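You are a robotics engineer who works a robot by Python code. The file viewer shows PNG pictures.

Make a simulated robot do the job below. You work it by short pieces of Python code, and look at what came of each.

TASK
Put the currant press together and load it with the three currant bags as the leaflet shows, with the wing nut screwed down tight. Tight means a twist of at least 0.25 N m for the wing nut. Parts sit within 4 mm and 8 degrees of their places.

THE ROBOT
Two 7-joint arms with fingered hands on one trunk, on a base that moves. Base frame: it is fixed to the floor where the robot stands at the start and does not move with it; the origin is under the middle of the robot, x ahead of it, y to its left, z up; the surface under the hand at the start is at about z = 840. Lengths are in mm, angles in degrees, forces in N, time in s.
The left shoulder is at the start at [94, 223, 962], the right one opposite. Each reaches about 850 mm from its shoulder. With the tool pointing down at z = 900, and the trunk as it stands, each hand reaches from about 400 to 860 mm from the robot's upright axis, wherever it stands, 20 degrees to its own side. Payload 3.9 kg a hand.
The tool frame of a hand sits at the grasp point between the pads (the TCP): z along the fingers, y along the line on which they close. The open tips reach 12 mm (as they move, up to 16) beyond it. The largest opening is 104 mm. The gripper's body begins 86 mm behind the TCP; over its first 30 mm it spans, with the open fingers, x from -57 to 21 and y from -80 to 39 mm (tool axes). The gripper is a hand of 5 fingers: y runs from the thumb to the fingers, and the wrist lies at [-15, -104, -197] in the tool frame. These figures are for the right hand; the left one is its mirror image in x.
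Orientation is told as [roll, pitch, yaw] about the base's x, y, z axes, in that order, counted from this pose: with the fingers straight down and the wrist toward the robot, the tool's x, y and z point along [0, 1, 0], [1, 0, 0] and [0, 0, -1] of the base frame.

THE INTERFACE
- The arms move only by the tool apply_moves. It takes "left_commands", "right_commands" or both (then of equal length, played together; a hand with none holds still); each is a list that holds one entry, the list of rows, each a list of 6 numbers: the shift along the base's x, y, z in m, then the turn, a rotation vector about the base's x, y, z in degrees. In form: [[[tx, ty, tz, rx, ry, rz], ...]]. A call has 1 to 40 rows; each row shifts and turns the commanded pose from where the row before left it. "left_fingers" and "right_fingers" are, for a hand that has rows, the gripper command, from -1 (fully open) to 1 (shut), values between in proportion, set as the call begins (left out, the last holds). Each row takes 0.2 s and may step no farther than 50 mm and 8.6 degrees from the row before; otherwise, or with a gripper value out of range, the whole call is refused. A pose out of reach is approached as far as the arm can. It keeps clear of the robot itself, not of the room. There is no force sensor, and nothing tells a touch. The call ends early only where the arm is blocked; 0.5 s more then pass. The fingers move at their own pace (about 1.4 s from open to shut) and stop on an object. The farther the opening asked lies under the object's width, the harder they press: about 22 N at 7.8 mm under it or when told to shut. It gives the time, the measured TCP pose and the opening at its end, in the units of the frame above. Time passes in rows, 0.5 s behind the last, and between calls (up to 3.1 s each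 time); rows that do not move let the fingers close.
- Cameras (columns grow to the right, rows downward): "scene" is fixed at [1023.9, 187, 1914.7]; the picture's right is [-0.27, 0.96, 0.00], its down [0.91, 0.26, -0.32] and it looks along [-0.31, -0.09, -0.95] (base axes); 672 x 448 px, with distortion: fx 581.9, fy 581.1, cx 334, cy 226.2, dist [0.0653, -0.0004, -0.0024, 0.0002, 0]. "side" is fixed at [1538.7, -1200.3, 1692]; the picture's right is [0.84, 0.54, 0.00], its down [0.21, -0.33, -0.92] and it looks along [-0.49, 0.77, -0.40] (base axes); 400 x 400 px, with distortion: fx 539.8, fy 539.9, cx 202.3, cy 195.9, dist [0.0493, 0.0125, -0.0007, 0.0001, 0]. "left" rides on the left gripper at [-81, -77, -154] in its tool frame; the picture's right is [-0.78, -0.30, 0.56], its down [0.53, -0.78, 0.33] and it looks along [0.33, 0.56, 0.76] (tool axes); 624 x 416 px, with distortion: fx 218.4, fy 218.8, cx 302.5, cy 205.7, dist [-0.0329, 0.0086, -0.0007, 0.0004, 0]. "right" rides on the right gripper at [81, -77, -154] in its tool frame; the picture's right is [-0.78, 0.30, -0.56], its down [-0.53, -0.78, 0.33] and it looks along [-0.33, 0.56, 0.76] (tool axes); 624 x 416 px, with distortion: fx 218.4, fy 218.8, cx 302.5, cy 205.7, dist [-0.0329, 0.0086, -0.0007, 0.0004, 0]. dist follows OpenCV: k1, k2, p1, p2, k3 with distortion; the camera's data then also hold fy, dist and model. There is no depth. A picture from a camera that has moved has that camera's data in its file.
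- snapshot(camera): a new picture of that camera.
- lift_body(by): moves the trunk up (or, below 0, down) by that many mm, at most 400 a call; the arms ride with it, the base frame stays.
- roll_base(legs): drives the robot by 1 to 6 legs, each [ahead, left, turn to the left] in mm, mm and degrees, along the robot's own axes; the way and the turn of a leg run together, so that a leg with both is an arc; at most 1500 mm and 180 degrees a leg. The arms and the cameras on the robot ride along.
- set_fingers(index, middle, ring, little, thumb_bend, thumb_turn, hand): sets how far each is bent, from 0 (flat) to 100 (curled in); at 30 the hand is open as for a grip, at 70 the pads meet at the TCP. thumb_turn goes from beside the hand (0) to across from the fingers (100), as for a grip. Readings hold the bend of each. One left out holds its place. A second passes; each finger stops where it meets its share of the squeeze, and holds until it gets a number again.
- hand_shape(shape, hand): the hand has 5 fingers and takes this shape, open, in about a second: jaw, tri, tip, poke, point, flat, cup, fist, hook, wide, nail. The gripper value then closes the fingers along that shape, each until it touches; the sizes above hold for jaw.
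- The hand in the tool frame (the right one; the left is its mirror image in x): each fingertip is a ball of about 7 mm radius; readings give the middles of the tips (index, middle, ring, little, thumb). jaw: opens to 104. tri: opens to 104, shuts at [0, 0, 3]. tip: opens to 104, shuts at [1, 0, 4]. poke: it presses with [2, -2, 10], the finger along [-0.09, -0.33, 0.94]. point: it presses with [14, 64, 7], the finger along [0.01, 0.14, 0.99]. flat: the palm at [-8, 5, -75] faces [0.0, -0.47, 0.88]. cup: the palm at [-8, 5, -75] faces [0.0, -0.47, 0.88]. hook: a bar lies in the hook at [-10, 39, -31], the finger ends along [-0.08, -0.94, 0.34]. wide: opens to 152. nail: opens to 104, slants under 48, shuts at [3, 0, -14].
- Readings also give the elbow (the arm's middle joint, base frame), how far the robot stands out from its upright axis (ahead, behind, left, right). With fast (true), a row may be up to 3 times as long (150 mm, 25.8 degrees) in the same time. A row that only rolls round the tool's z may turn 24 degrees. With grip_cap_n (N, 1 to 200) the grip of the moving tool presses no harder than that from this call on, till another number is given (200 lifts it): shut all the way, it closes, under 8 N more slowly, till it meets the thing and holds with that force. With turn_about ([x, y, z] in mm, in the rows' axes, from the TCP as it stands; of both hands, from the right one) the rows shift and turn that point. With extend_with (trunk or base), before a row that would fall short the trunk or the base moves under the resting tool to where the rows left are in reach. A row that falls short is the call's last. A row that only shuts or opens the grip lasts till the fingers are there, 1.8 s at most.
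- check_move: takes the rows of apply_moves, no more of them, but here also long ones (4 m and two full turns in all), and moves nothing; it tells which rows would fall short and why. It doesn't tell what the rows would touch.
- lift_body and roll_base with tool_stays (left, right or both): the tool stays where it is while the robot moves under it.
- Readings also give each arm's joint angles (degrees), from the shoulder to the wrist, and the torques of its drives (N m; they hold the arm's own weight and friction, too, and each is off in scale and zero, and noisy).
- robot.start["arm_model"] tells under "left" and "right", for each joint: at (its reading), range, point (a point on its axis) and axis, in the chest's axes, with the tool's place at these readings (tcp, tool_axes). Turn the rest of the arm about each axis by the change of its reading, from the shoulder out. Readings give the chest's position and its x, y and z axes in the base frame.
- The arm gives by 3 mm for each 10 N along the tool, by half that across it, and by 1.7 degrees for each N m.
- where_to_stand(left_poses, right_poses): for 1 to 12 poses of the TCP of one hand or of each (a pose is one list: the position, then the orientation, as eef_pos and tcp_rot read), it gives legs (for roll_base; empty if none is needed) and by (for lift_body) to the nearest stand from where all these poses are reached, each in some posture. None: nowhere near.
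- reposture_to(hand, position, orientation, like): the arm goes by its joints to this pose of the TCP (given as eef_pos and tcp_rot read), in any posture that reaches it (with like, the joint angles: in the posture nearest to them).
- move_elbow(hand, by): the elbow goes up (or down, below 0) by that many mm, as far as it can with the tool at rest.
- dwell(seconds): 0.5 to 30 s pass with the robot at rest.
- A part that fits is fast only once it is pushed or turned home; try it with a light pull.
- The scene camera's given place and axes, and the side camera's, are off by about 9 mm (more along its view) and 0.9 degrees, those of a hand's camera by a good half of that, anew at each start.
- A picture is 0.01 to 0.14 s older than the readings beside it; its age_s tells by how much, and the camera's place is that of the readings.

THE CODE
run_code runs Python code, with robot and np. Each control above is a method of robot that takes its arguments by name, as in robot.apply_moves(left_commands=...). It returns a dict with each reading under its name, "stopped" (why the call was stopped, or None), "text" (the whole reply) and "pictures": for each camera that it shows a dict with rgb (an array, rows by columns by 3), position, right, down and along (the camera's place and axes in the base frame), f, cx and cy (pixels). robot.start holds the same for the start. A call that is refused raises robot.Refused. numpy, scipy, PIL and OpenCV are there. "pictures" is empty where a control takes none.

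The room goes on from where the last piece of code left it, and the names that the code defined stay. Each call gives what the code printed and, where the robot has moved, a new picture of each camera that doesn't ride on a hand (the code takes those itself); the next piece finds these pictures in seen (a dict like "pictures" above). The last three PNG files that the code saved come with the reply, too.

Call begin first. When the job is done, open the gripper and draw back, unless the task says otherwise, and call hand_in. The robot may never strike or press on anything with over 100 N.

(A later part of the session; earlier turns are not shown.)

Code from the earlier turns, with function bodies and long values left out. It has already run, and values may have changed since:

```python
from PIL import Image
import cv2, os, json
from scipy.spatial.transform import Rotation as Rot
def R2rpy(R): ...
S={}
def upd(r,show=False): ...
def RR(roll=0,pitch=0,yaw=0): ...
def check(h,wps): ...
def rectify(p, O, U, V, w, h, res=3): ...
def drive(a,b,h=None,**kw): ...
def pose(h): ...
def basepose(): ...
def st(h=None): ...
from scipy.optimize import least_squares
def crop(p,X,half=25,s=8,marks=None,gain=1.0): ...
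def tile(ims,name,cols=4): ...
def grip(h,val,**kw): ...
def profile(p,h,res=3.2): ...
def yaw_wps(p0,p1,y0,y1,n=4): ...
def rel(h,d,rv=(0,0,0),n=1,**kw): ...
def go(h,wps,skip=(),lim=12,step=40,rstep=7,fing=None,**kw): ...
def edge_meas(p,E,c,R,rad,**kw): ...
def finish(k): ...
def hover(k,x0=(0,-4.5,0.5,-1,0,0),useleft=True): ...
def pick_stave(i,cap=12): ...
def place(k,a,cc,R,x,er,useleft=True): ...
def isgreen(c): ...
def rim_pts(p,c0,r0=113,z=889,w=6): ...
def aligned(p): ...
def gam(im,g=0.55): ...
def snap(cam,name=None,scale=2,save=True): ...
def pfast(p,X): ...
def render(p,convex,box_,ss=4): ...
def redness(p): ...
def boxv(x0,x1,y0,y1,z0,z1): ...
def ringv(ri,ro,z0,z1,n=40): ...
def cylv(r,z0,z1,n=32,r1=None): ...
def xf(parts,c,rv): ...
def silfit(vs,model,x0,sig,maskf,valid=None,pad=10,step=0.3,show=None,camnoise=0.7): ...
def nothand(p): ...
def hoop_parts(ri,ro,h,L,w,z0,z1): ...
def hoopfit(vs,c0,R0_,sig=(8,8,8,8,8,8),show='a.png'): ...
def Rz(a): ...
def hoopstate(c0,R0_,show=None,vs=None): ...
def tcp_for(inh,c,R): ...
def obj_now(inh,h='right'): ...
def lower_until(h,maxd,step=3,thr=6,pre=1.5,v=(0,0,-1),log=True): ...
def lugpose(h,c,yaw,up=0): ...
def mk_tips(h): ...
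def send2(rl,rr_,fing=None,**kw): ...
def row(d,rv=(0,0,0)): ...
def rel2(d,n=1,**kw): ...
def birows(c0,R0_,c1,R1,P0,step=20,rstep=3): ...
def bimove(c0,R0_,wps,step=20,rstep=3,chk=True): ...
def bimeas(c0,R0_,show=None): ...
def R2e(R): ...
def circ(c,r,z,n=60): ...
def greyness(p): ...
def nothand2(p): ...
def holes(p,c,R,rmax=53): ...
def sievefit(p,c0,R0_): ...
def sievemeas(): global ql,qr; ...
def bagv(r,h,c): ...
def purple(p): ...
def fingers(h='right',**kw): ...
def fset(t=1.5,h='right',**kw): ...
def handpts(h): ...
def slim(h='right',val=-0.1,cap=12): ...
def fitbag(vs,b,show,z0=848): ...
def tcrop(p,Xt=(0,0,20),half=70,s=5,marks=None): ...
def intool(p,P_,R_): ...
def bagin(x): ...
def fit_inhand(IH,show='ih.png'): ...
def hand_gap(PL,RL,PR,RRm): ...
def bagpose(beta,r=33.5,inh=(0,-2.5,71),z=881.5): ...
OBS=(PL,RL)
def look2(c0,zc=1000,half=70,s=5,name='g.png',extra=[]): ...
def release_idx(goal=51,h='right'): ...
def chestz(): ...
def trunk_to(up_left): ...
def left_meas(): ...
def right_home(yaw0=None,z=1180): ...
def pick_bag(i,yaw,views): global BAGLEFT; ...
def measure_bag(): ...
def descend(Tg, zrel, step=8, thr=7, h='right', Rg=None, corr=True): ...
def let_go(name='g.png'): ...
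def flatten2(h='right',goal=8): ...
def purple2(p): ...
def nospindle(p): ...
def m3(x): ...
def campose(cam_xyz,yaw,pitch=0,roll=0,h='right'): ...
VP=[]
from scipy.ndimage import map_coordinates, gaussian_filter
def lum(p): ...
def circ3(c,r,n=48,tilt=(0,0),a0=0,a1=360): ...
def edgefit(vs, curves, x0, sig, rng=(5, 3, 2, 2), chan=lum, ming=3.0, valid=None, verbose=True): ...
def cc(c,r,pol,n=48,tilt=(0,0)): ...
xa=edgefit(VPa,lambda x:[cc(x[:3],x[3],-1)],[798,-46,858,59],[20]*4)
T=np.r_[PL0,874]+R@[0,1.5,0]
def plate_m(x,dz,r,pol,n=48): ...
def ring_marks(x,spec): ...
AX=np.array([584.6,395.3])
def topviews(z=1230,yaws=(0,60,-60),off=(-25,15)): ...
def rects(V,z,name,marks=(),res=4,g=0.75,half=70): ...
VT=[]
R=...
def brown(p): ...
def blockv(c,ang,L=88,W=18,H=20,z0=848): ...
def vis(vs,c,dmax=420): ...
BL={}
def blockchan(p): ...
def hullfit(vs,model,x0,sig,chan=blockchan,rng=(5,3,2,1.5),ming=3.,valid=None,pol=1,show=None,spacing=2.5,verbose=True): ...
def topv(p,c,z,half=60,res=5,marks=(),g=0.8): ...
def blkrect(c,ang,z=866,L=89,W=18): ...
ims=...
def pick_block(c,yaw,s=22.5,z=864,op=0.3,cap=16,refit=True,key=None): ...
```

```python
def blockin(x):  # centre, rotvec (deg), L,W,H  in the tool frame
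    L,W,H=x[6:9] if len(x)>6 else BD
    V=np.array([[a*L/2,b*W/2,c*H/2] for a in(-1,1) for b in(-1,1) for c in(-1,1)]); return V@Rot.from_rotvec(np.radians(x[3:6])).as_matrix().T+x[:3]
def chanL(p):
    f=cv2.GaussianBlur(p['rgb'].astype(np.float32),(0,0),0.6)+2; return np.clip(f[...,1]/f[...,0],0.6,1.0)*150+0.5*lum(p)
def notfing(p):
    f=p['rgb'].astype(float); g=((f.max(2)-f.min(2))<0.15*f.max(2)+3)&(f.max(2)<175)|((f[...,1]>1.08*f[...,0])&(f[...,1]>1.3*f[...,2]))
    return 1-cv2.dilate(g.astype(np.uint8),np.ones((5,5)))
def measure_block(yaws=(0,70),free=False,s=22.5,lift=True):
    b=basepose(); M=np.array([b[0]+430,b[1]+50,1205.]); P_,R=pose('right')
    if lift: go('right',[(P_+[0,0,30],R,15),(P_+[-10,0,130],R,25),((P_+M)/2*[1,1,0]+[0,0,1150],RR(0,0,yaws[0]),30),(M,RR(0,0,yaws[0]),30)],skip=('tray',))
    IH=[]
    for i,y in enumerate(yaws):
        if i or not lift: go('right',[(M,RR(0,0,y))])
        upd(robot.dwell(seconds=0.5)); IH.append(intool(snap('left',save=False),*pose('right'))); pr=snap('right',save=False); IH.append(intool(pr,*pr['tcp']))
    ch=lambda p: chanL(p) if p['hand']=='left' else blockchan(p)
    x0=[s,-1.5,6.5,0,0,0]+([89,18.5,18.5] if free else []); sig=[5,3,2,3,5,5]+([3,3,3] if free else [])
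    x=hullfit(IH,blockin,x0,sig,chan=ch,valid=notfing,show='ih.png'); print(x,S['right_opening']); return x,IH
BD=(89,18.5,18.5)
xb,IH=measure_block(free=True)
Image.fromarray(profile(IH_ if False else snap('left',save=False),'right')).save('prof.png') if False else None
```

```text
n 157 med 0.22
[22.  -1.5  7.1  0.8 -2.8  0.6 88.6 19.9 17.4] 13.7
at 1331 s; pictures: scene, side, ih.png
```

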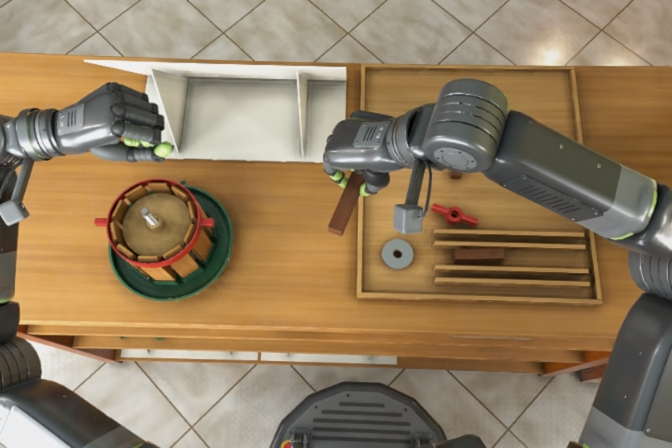

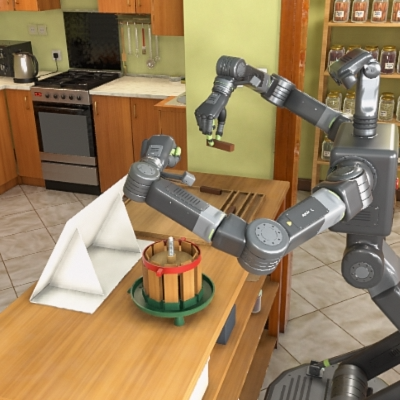

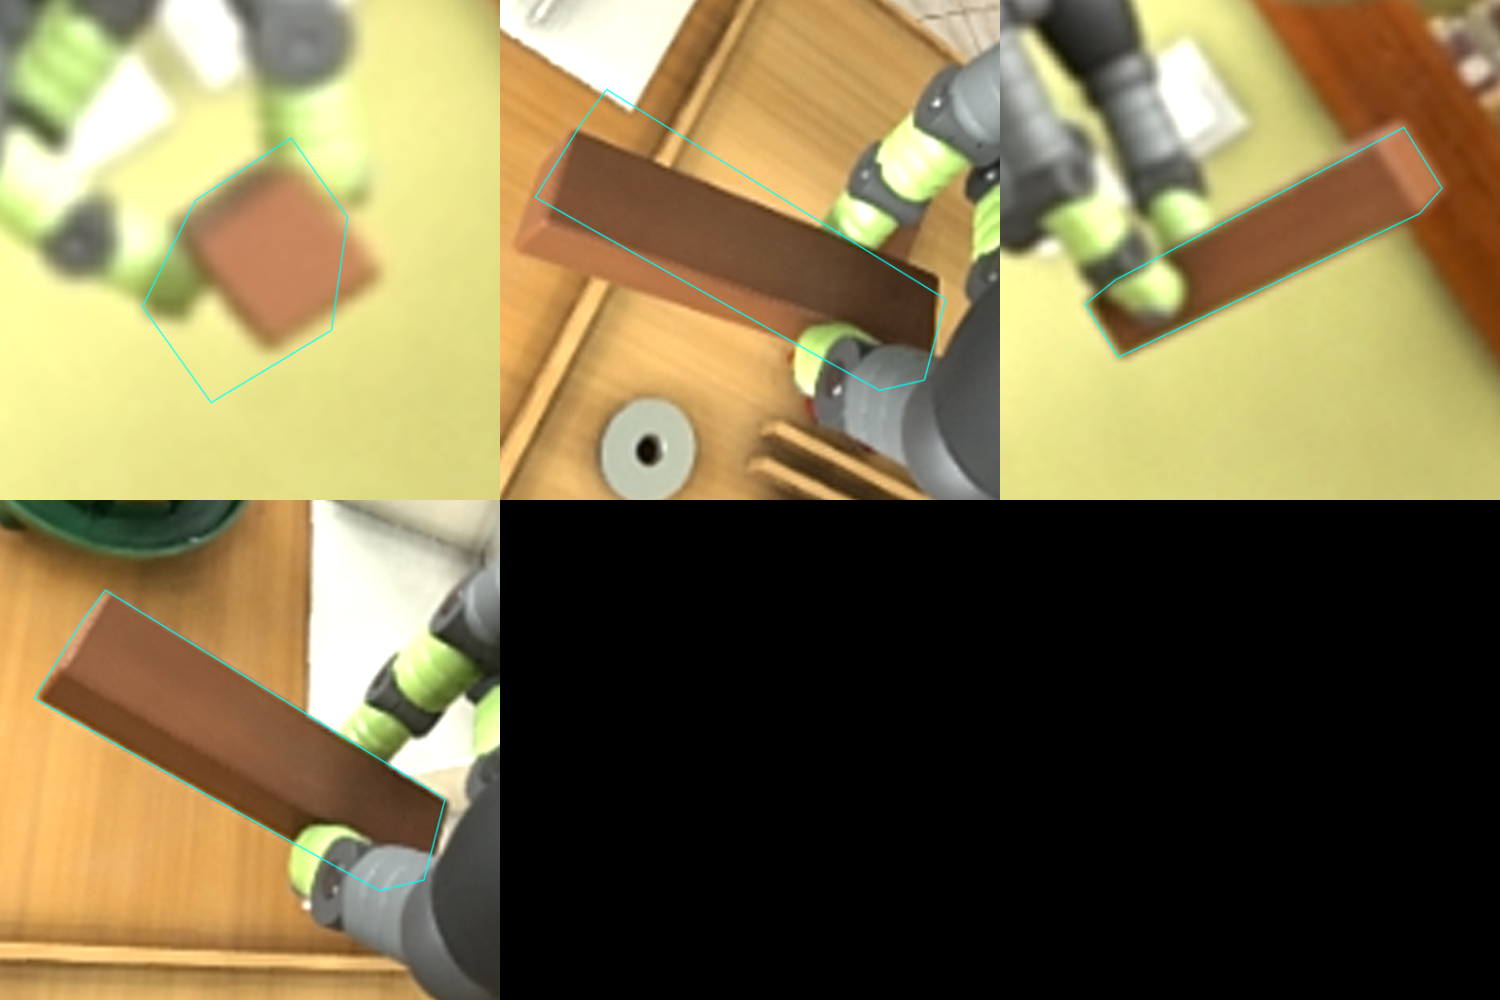

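```python
BD=(88.6,19,18)
def own(x0=None,show=None):
    pr=snap('right',save=False); q=intool(pr,*pr['tcp'])
    x0=np.array(x0 if x0 is not None else [22,-1.5,7,0,-2,0],float); best=None
    return q
ims=[];
for i in range(4):
    q=own(); ims.append(crop(q,[20,0,8],70,3)); print(S['right_fingertips'][0],S['right_fingertips'][4]); upd(robot.dwell(seconds=0.7))
b=basepose(); M=np.array([b[0]+430,b[1]+50,1205.]); go('right',[(M,RR(0,0,0))],rstep=3)
for i in range(4):
    q=own(); ims.append(crop(q,[20,0,8],70,3)); print(S['right_fingertips'][0],S['right_fingertips'][4]); upd(robot.dwell(seconds=0.7))
tile(ims,'g.png',4)
Image.fromarray(profile(snap('left',save=False),'right')).save('prof.png')
```

```text
[0.8, 13.1, 4.2] [1.0, -16.0, 2.6]
[0.8, 13.1, 4.2] [-0.2, -16.2, 3.1]
[0.8, 13.1, 4.2] [-0.2, -16.2, 3.1]
[0.8, 13.1, 4.2] [-0.2, -16.2, 3.1]
[0.8, 13.1, 4.2] [1.1, -15.5, 2.8]
[0.8, 13.1, 4.2] [1.1, -15.5, 2.8]
[0.8, 13.1, 4.2] [1.1, -15.5, 2.8]
[0.8, 13.1, 4.2] [1.1, -15.5, 2.8]
at 1342 s; pictures: scene, side, g.png, prof.png
```

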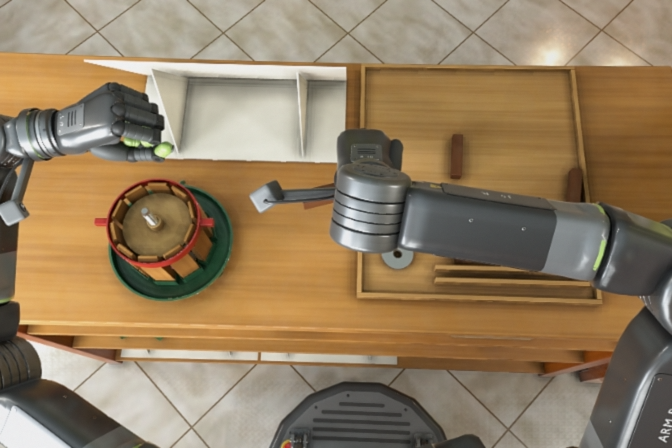

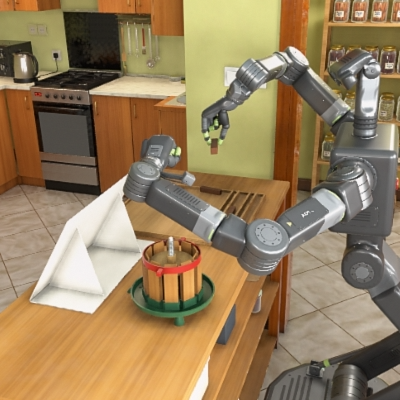

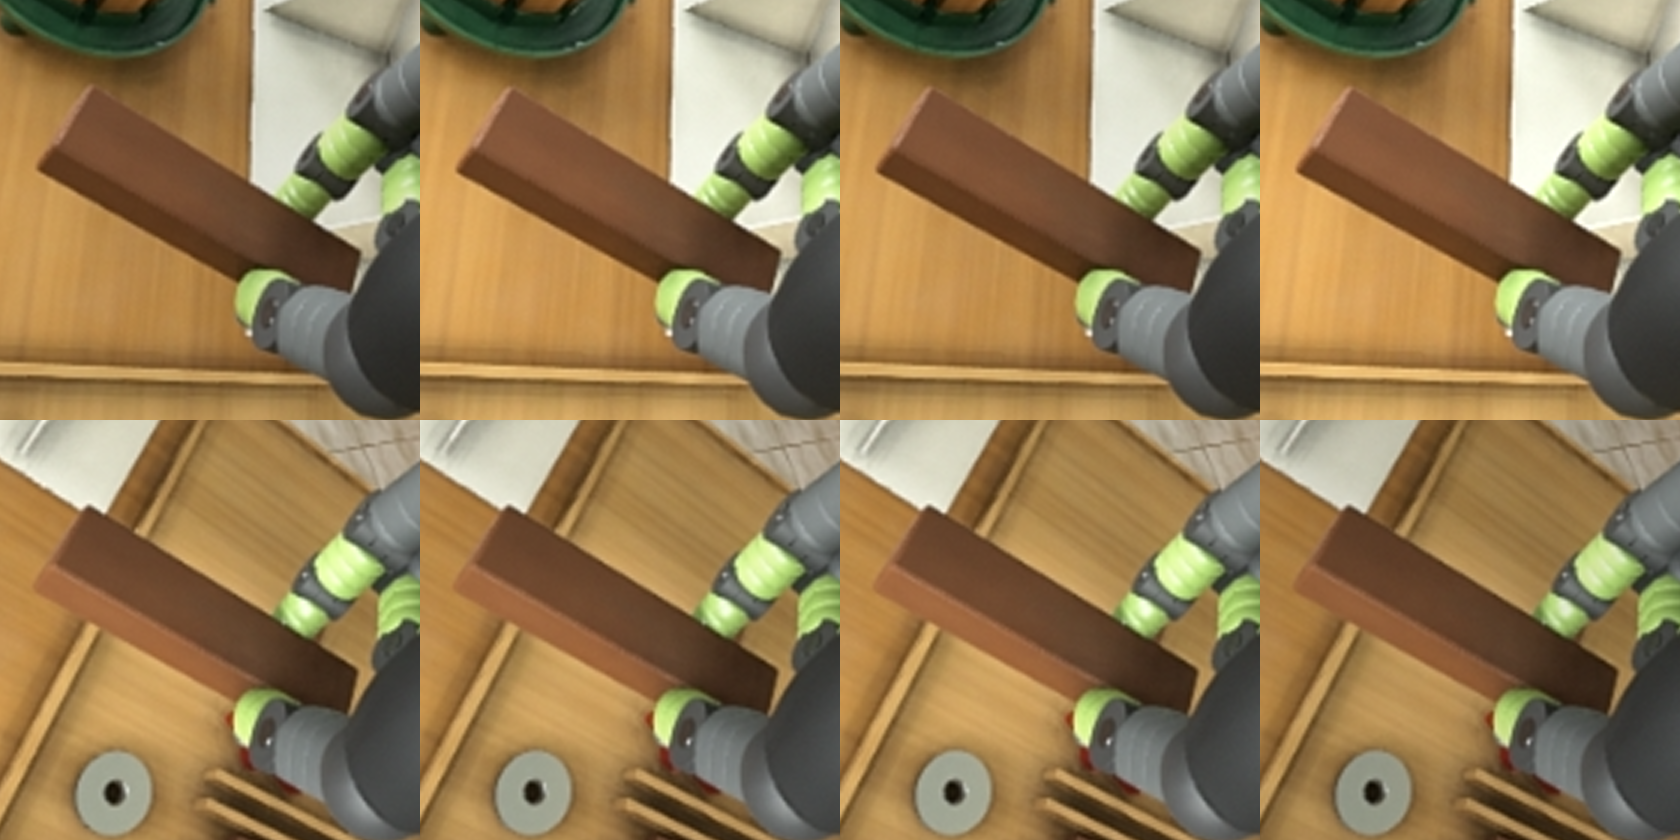

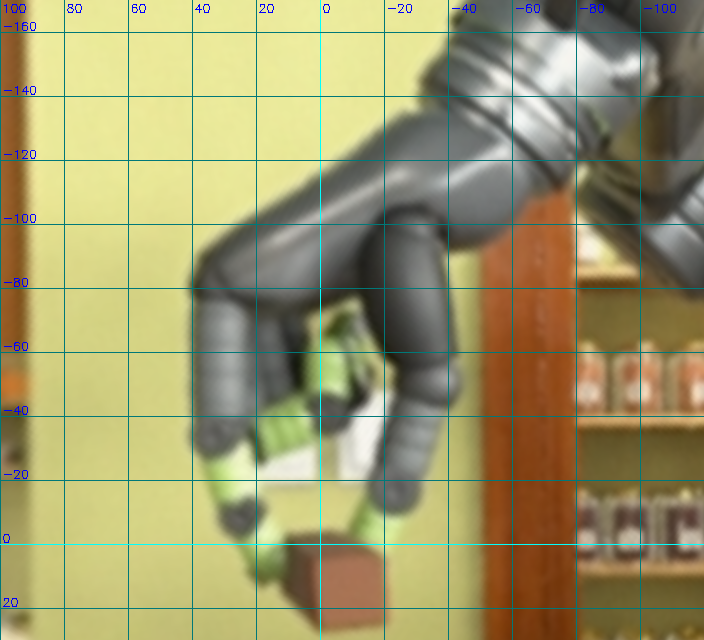

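```python
def blockp(x):
    Rm=Rot.from_rotvec(np.radians(x[3:6])).as_matrix(); return np.array([0,x[1],3.5])+Rm@[x[0],0,x[2]],Rm
def blockin2(x):
    c,Rm=blockp(x); L,W,H=BD
    return np.array([[a*L/2,b*W/2,c_*H/2] for a in(-1,1) for b in(-1,1) for c_ in(-1,1)])@Rm.T+c
def inhand_block(x0,left=False,show='ih.png',sig=(1,0.7,0.7,1.5,3,6)):
    pr=snap('right',save=False); vs=[intool(pr,*pr['tcp'])]
    if left: vs.append(intool(snap('left',save=False),*pose('right')))
    ch=lambda p: chanL(p) if p['hand']=='left' else blockchan(p)
    x=hullfit(vs,blockin2,x0,sig,chan=ch,valid=notfing,show=show,rng=(7,5,3,2,1.5)); print('inhand',x); return x
xi=np.array([22,-1.5,2.5,0.8,-3,0.]); 
go('right',[(M,RR(0,0,45))],rstep=3); upd(robot.dwell(seconds=0.5)); xi=inhand_block(xi,left=True,show='f0.png')
go('right',[(M+[0,-40,-20],RR(0,0,1.2))],rstep=3)
trunk_to(10); drive(140,330,0)
go('left',[(OBS[0]+[0,0,120],None),OBS])
def block_goal(lat,ang,zb,xi):
    # block centre at lat along direction ang from the axis; tool y points to the axis; returns TCP pose
    c=np.r_[AX+lat*np.array([np.cos(np.radians(ang)),np.sin(np.radians(ang))]),zb+BD[2]/2]
    return c,tcp_for(blockp(xi),c,RR(0,0,ang-180))
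cB,(Tb,Rb)=block_goal(22.5,181.2,973,xi); print(cB,Tb,R2rpy(Rb))
print(check('right',[(Tb+[0,0,150],Rb),(Tb+[0,0,80],Rb),(Tb+[0,0,-8],Rb)]).split('\n')[0])
go('right',[(Tb+[0,0,160],Rb,20),(Tb+[0,0,90],Rb,15)],rstep=3); upd(robot.dwell(seconds=0.7))
xi2=inhand_block(xi)
```

```text
n 100 med 0.22
inhand [22.8 -1.1  2.2  4.9 -3.4  7.1]
base [144.1 324.5  -0.1]
[562.1 394.8 982. ] [563.4 371.9 987.8] [ 3.1 -5.1  8.2]
every row is in reach
n 82 med 0.22
inhand [23.  -1.6  1.7  5.1 -4.3 -0. ]
at 1360 s; pictures: scene, side, f0.png, ih.png
```

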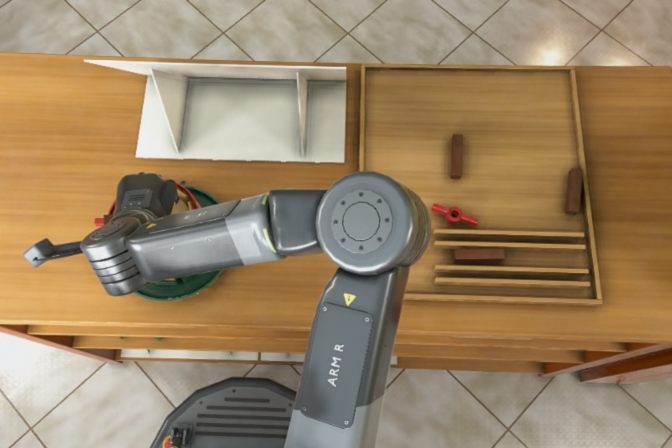

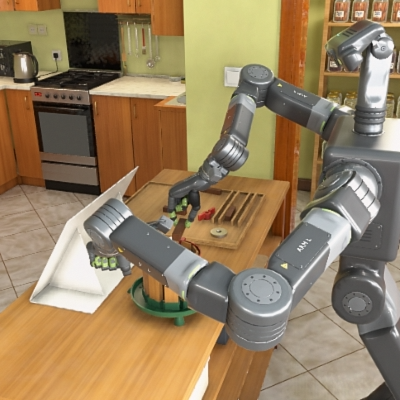

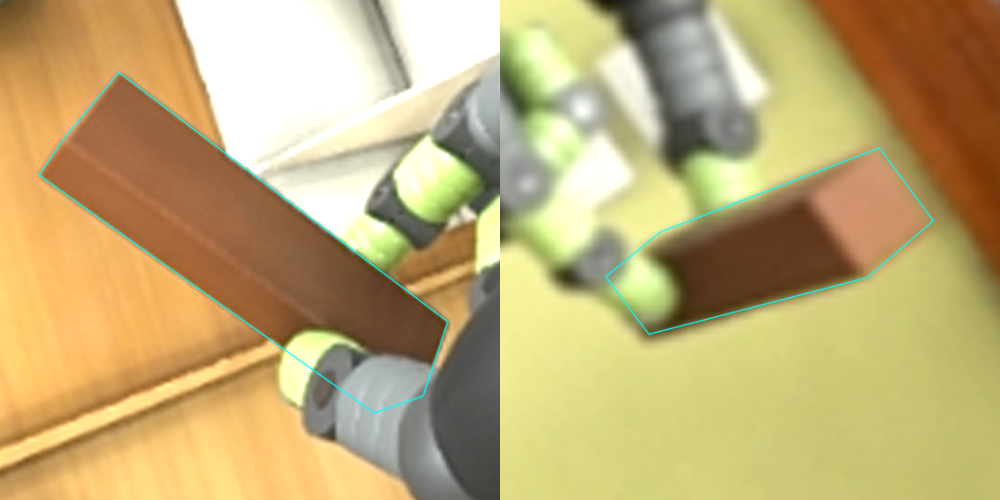

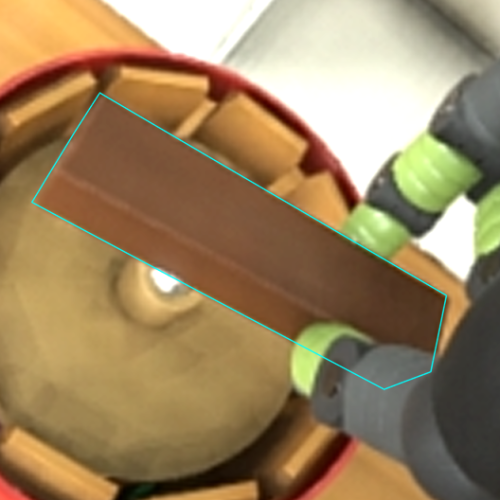

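```python
xi=np.array([22.8,-1.5,2,4.5,-4,0.])
cB,(Tb,Rb)=block_goal(25.5,181.2,973,xi); print(cB,Tb,R2rpy(Rb))
go('right',[(Tb+[0,0,75],Rb,8)],rstep=2,skip=('spindle',))
for zr in (60,45,30):
    descend(Tb,zr,step=6,thr=5); upd(robot.dwell(seconds=0.5)); x=inhand_block(xi); c_,R_=obj_now(blockp(x)); print(c_-cB,R2rpy(R_),S['right_fingertips'][0],S['right_fingertips'][4])
pl=snap('left',save=False); tile([crop(pl,[*AX,1010],60,8)],'g.png',1)
```

```text
[559.1 394.8 982. ] [560.8 371.7 987.6] [ 4.  -4.5  1. ]
[(66.6, 0.1), (61.0, -0.7), (61.3, -0.8), (60.4, 0.0)] xy err [-0.   1.1]
n 74 med 0.08
inhand [23.  -2.1  1.3  5.2 -4.6  2.4]
[ 0.2  1.3 60.8] [-0.6  0.9 -1.1] [1.1, 13.6, 3.8] [1.2, -15.8, 3.4]
[(51.8, -2.8), (45.3, -0.6)] xy err [1.3 0.2]
n 72 med 0.23
inhand [22.9 -2.1  2.5  4.1 -2.6  0.1]
[-0.9 -0.5 45.3] [ 1.4 -0.3  1.2] [1.1, 13.6, 3.8] [1.2, -15.8, 3.4]
[(37.9, -1.8), (30.2, -3.4)] xy err [-0.  -0.2]
n 79 med 0.26
inhand [23.  -2.7  1.3  3.8 -1.8 -0.5]
[-2.  -0.7 31.6] [ 2.1 -0.6  1.8] [1.1, 13.6, 3.8] [1.2, -15.8, 3.4]
at 1369 s; pictures: scene, side, ih.png, g.png
```

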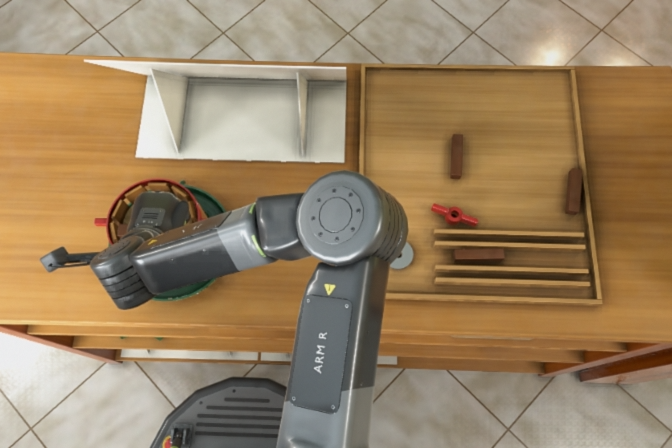

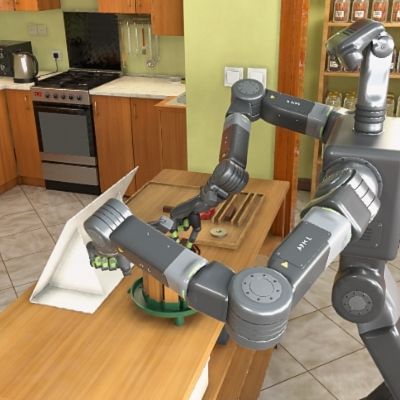

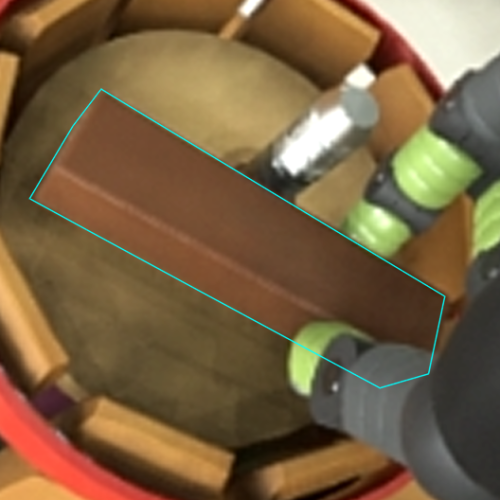

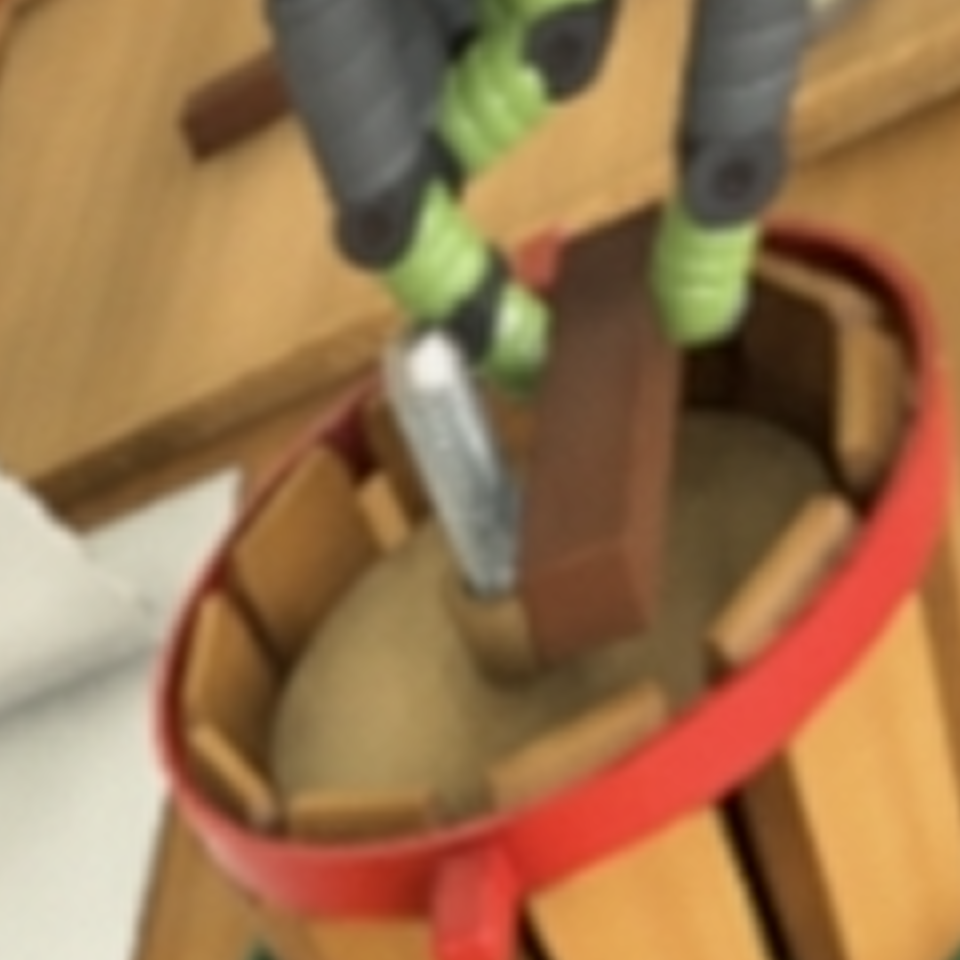

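```python
xi=np.array([23,-2.1,1.8,4.3,-3.5,0.3])
cB,(T2,R2)=block_goal(25,181.2,973,xi); Tb=np.r_[T2[:2],Tb[2]]; print(T2,R2rpy(R2))
rel('right',np.r_[(Tb-pose('right')[0])[:2]*0.6,0])
hit=descend(Tb,9,step=4,thr=4.5)
if not hit:
    rel('right',[2.2,0,0],n=2); Tb[0]+=2.2; upd(robot.dwell(seconds=0.5)); x=inhand_block(xi); c_,R_=obj_now(blockp(x)); print(c_-np.r_[AX,982],R2rpy(R_))
    hit,dz=lower_until('right',12,step=1.5,thr=3.5,pre=1.5)
x=inhand_block(xi); c_,R_=obj_now(blockp(x)); print(hit,c_-np.r_[AX,982],R2rpy(R_),pose('right')[0]-Tb)
pl=snap('left',save=False); tile([crop(pl,[*AX,1000],60,8)],'g.png',1)
```

```text
[561.9 371.6 987.4] [ 3.5 -4.3  1.4]
[(24.7, -1.1), (20.9, -2.1), (16.8, -2.5), (12.9, -3.5), (10.2, -1.2), (8.3, -2.8)] xy err [-0.  -0.1]
n 76 med 0.24
inhand [28.2 -3.2  0.7  7.1 -4.4  2.2]
[-22.7   3.8   9.9] [-0.4  2.7 -0.8]
[(3.0, 4.3, -1.5), (4.5, 5.3, -1.0), (6.0, 6.5, 1.8), (7.5, 7.5, 1.7), (9.0, 7.6, 3.6)]
n 79 med 0.31
inhand [27.6 -3.7  0.9  5.1 -8.3  3.4]
True [-22.9   3.8   1.5] [-4.   0.5 -2.4] [-0.2 -0.1  2.6]
at 1378 s; pictures: scene, side, ih.png, g.png
```

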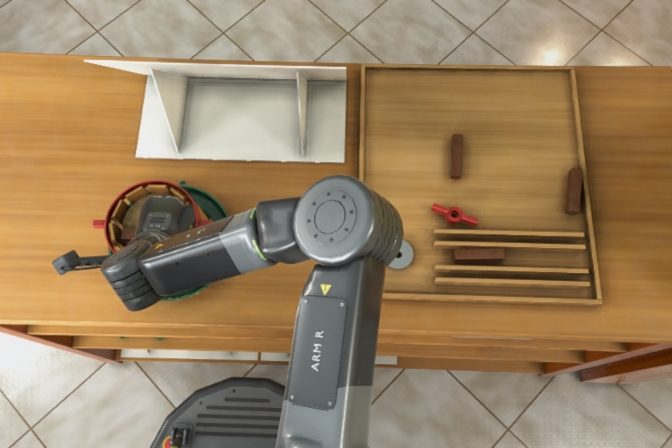

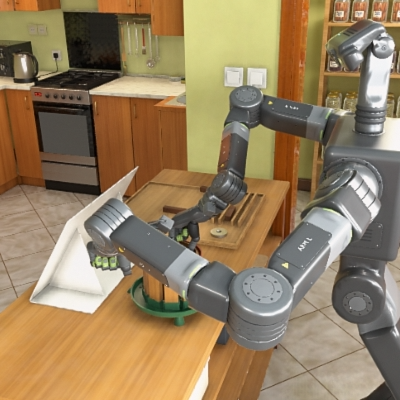

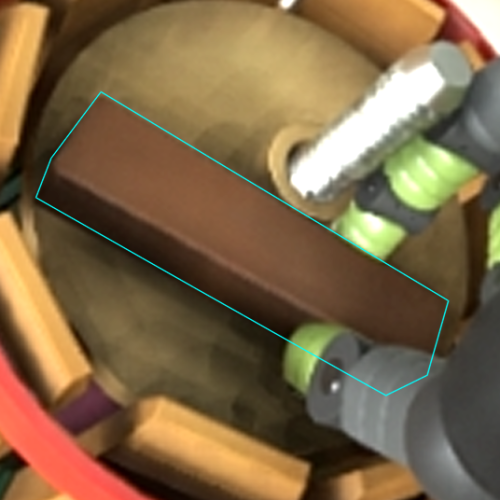

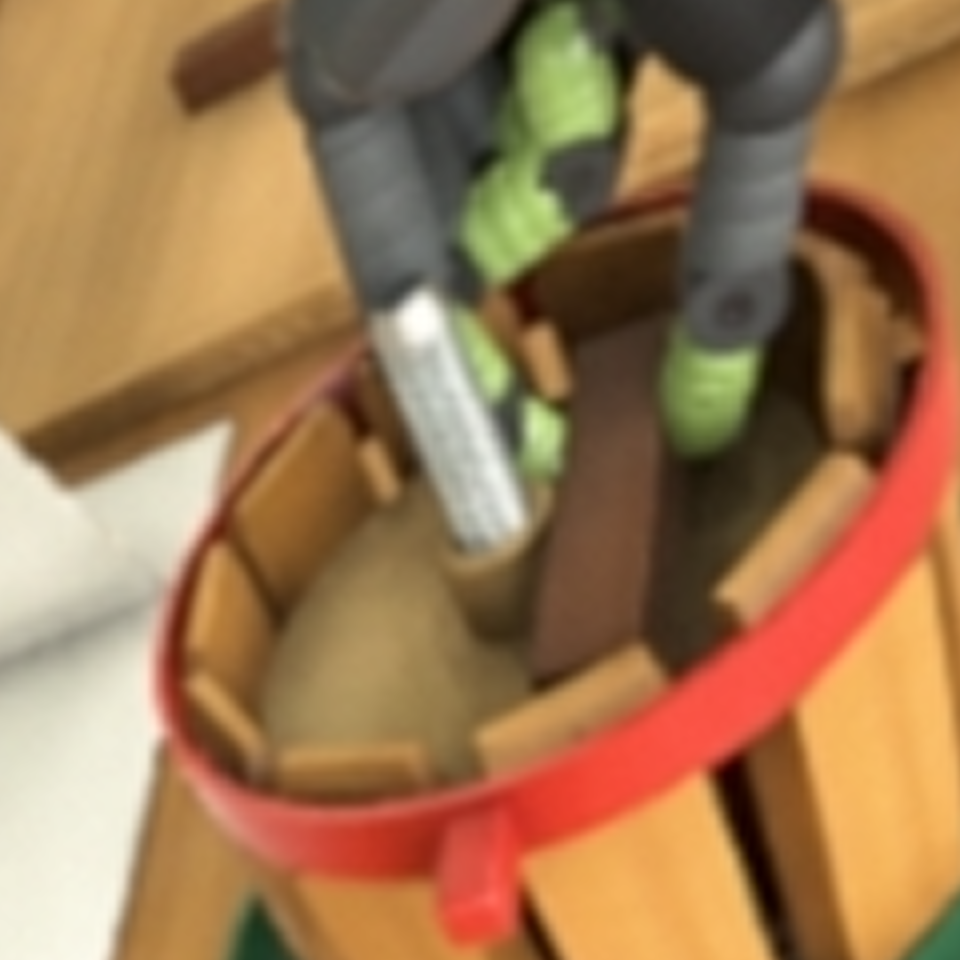

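```python
rel('right',[0,0,0.7]); grip('right',0.5); upd(robot.dwell(seconds=0.7)); print(S['right_opening'],S['right_fingertips'][0],S['right_fingertips'][4])
rel('right',[0,0,20],n=5); rel('right',[0,0,70],n=5)
VB=topviews(z=1225,yaws=(0,60,-60),off=(-35,25))
def blk_goal_rect(lat,ang,z): return blkrect(AX+lat*np.array([np.cos(np.radians(ang)),np.sin(np.radians(ang))]),ang+90,z,88.6,19)
rects(VB,992,'g.png',[blk_goal_rect(22.5,181.2,992),circ(AX,12,992)])
```

```text
24.9 [-1.0, 20.1, 3.2] [-0.1, -21.3, 3.0]
at 1391 s; pictures: scene, side, g.png
```

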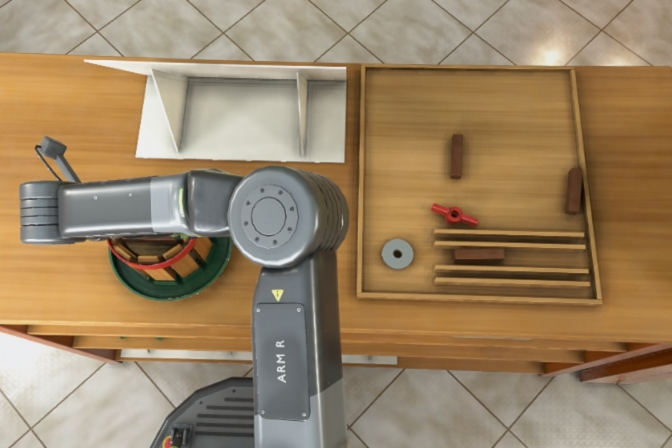

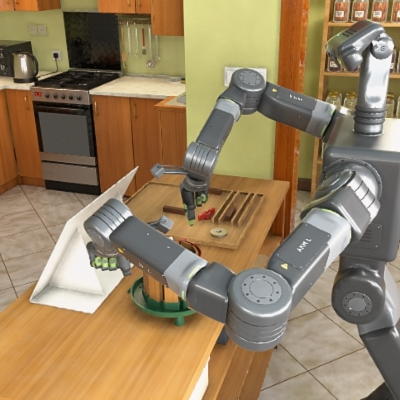

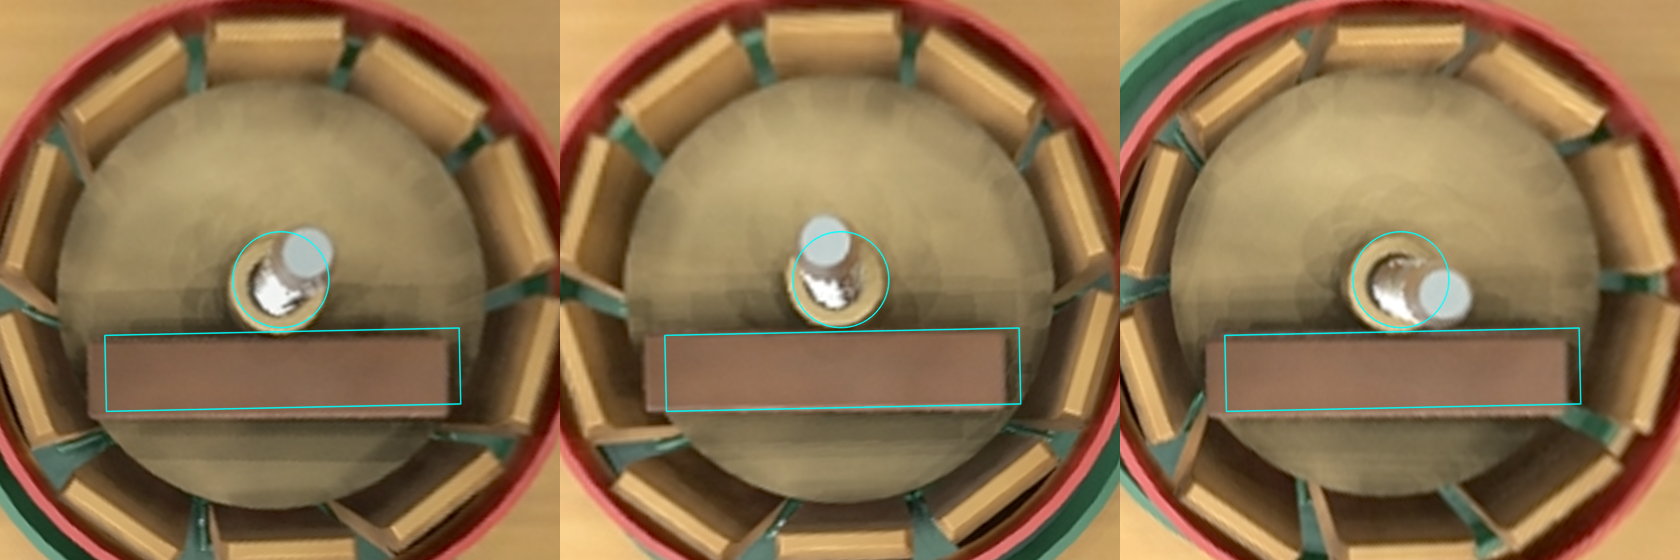

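```python
def topface(x,z,W=18.3,L=88.6):
    out=[]; Rm=Rz(x[2]); t=np.linspace(-1,1,14)
    for sgn in(-1,1):
        A=np.c_[t*L*0.45,0*t+sgn*W/2,0*t]; out.append((A@Rm.T+[x[0],x[1],z],(A+[0,sgn,0])@Rm.T+[x[0],x[1],z],0))
        u=np.linspace(-1,1,6); A=np.c_[0*u+sgn*L/2,u*W*0.35,0*u]; out.append((A@Rm.T+[x[0],x[1],z],(A+[sgn,0,0])@Rm.T+[x[0],x[1],z],0))
    return out
def fitblk(V,c,ang,z0):
    x=hullfit(V,lambda x:blockv(x[:2],x[2],88.6,18.5,18.5,z0)[0],[*c,ang],[5,5,5],chan=lambda p:blockchan(p)-0.3*lum(p),valid=nothand2,rng=(4,3,2,2),ming=1.5)
    d=x[:2]-AX; print('centre rel axis',d,'ang',x[2]); return x
xb1=fitblk(VB,AX+[-23,2.5],90,973.5)
def slide_block(c,yaw,dxy,zt,s=24,op=0.5):
    R=RR(0,0,yaw); T=np.r_[c[:2],zt]-R@[s,-1.0,0]
    grip('right',op,grip_cap_n=8)
    go('right',[(T+[0,0,100],R)],skip=('spindle',)); 
    if descend(T,0,step=10,thr=5): raise Exception('contact')
    grip('right',1,grip_cap_n=8); upd(robot.dwell(seconds=1.0)); print(S['right_fingertips'][0],S['right_fingertips'][4],S['right_opening'])
    rel('right',[dxy[0],dxy[1],0.3],n=4); upd(robot.dwell(seconds=0.5))
    grip('right',op); upd(robot.dwell(seconds=0.7)); rel('right',[0,0,20],n=5); rel('right',[0,0,70],n=5)
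slide_block(AX+[-23.2,2.6],0.6,[0.4,-2.8],989.5)
VB=topviews(z=1225,yaws=(0,60,-60),off=(-35,25))
xb1=fitblk(VB,AX+[-23,0],90,973.5)
rects(VB,992,'g.png',[blk_goal_rect(22.5,181.2,992),circ(AX,12,992)])
```

```text
n 289 med 1.26
centre rel axis [-23.9   4.2] ang 90.26138452972644
[(88.1, 0.9), (77.0, -1.9), (68.6, -1.6), (57.1, 0.5), (47.5, -0.1), (38.1, -3.7), (25.8, -1.2), (17.5, -2.2), (5.4, -0.2), (2.0, -2.0), (0.2, -2.0)] xy err [0.9 0.6]
[0.9, 14.1, 4.3] [0.2, -16.0, 3.2] 14.7
n 282 med 1.23
centre rel axis [-22.    1.3] ang 91.87909883479648
at 1418 s; pictures: scene, side, g.png
```

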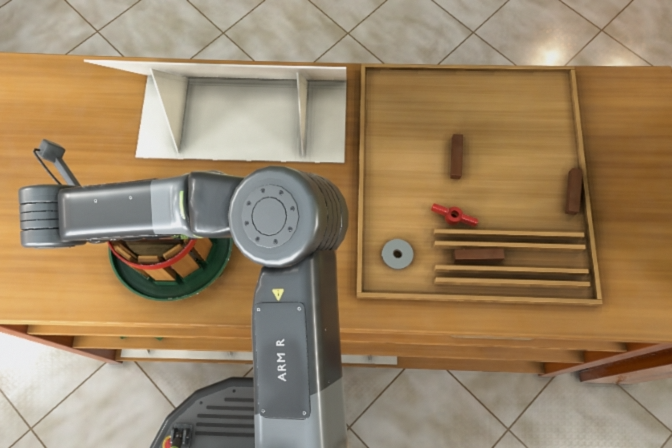

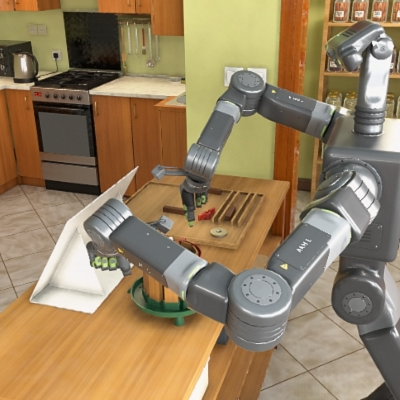

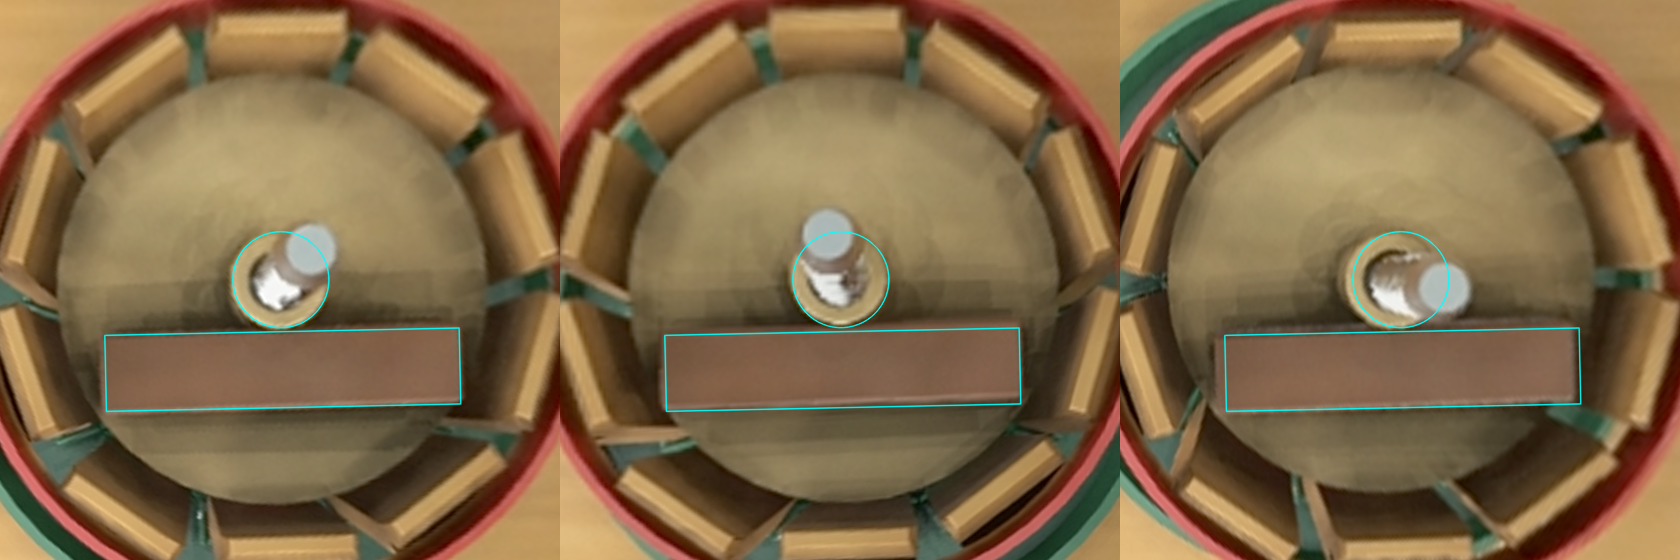

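```python
right_home()
left_meas(); drive(170,60,0); trunk_to(150); upd(robot.move_elbow(hand='left',by=80)); st()
def refit_block(k,cams):
    V=[]
    for c,yaw in cams:
        go('right',[campose(c,yaw)]); V.append(snap('right',save=False))
    x=hullfit(V,lambda x:blockv(x[:2],x[2],88.6,18.8,18.5)[0],BL[k][:3],[15,15,15],valid=nothand2,show='f0.png'); print(k,x,'was',BL[k][:3]); return x
xa=refit_block('A',[((720,-90,1085),0),((745,-185,1085),50),((790,-205,1085),87)])
R=RR(0,0,xa[2]+90); T=np.r_[xa[:2],864]-R@[22.5,-1.5,0]; print(check('right',[(T+[0,0,90],R),(T,R)]).split('\n')[0])
```

```text
base [165.   64.1  -0.3]
left pos [ 644.3  337.7 1224.1] rot [  0.2 -57.5 -82.3] open 0.0 q [84.0, 63.8, -49.9, 76.4, 163.6, -74.1, -62.3] elb [ 355.2  574.6 1106.2]
right pos [ 611.    -1.4 1181.3] rot [-0.3  0.2 -0.1] open 23.7 q [136.1, 29.3, -91.4, 103.1, 93.8, -90.2, 73.7] elb [ 422.1 -301.8 1317. ]
base [165.1  64.2  -0.2] trunk [-241.0, 150.0] t 1431.6
SHORT right [-11.7 -32.5   2.3] 25.1 [95.5, 13.9, -80.8, 9.0, 115.5, -77.8, -70.2]
Traceback (most recent call last):
  File "code150", line 8, in <module>
    xa=refit_block('A',[((720,-90,1085),0),((745,-185,1085),50),((790,-205,1085),87)])
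  File "code150", line 6, in refit_block
    go('right',[campose(c,yaw)]); V.append(snap('right',save=False))
    ~~^^^^^^^^^^^^^^^^^^^^^^^^^^
  File "code36", line 41, in go
    if np.linalg.norm(e)>8 or er>3: print('SHORT',h,e,round(er,1),S[h+'_joint angles']); raise Exception('short')
                                                                                         ^^^^^^^^^^^^^^^^^^^^^^^^
Exception: short
at 1437 s; pictures: scene, side
```

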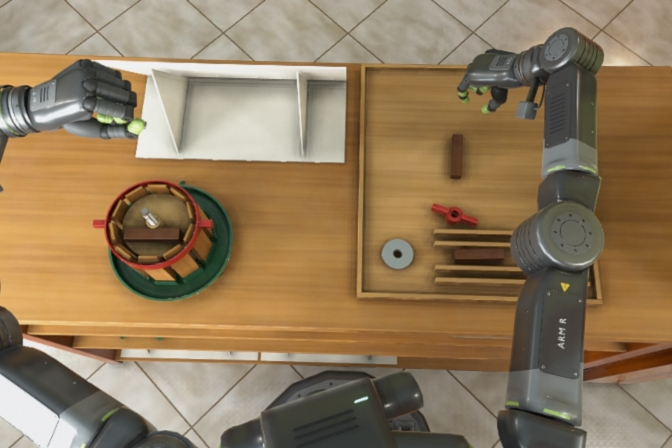

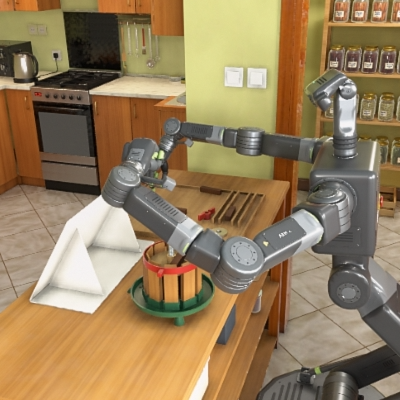

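```python
xa=refit_block('A',[((725,-200,1085),70),((720,-170,1085),35),((720,-90,1085),0)])
for yaw in (xa[2]+90,xa[2]-90):
    R=RR(0,0,yaw); T=np.r_[xa[:2],864]-R@[22.5,-1.5,0]; print(yaw,check('right',yaw_wps(pose('right')[0],T+[0,0,90],0,yaw,2)+[(T,R)]).split('\n')[0])
```

```text
n 239 med 0.51
A [ 788.6 -139.1   -3. ] was [ 788.8 -140.2   -3.3]
86.95362718573085 every row is in reach
-93.04637281426915 every row is in reach
at 1441 s; pictures: scene, side, f0.png
```

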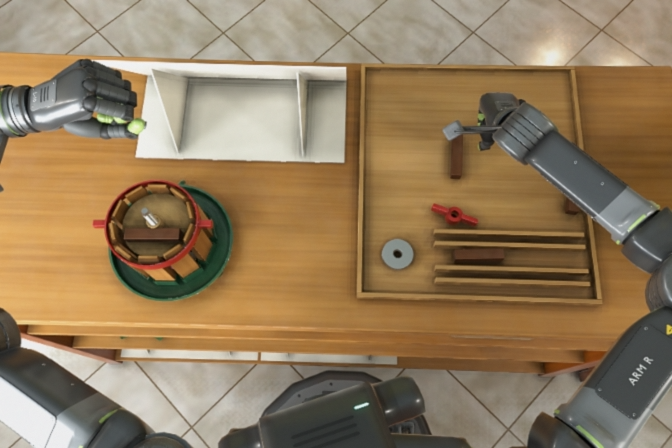

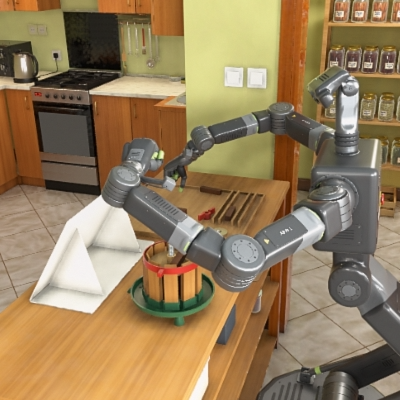

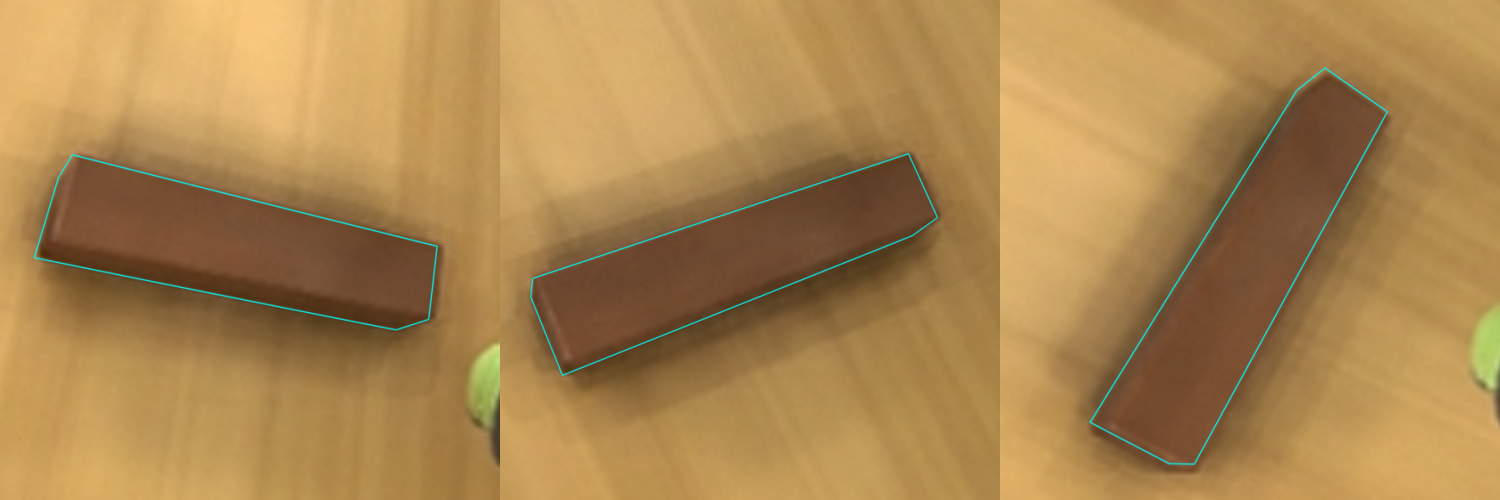

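```python
pick_block([788.7,-139.5],87,s=23,cap=11)
b=basepose(); M=np.array([b[0]+430,b[1]+50,1205.]); P_,R=pose('right')
go('right',[(P_+[0,0,30],R,12),(P_+[-30,0,130],R,20),((P_+M)/2*[1,1,0]+[0,0,1150],RR(0,0,70),25),(M,RR(0,0,60),25)],skip=('tray',),rstep=4)
upd(robot.dwell(seconds=0.7)); xi=inhand_block(np.array([23,-1.5,2.5,0.8,-3,0.]),left=True,show='f0.png')
```

```text
[(33.6, -0.3), (28.8, -0.1), (21.9, -0.9), (15.6, -0.7), (9.0, 0.3), (2.8, 0.0), (1.4, 0.7), (-0.2, -0.6)] xy err [-0.3  0.5]
[-0.3  0.5 -0.2]
[65.0, 100.0, 100.0, 100.0, 63.0, 100.0] [[0.3, 12.4, 3.9], [-8.5, -1.2, -59.1], [-25.6, -4.8, -65.4], [-37.2, -5.9, -69.5], [-0.2, -17.1, 2.4]] 14.1
[[0.3, 12.4, 3.9], [-8.5, -1.2, -59.1], [-25.2, -4.3, -64.4], [-37.2, -5.9, -69.5], [1.3, -16.8, 2.7]] 14.3
n 103 med 0.24
inhand [23.6 -2.3  0.8  2.9 -1.4 -2.7]
at 1464 s; pictures: scene, side, g.png, f0.png
```

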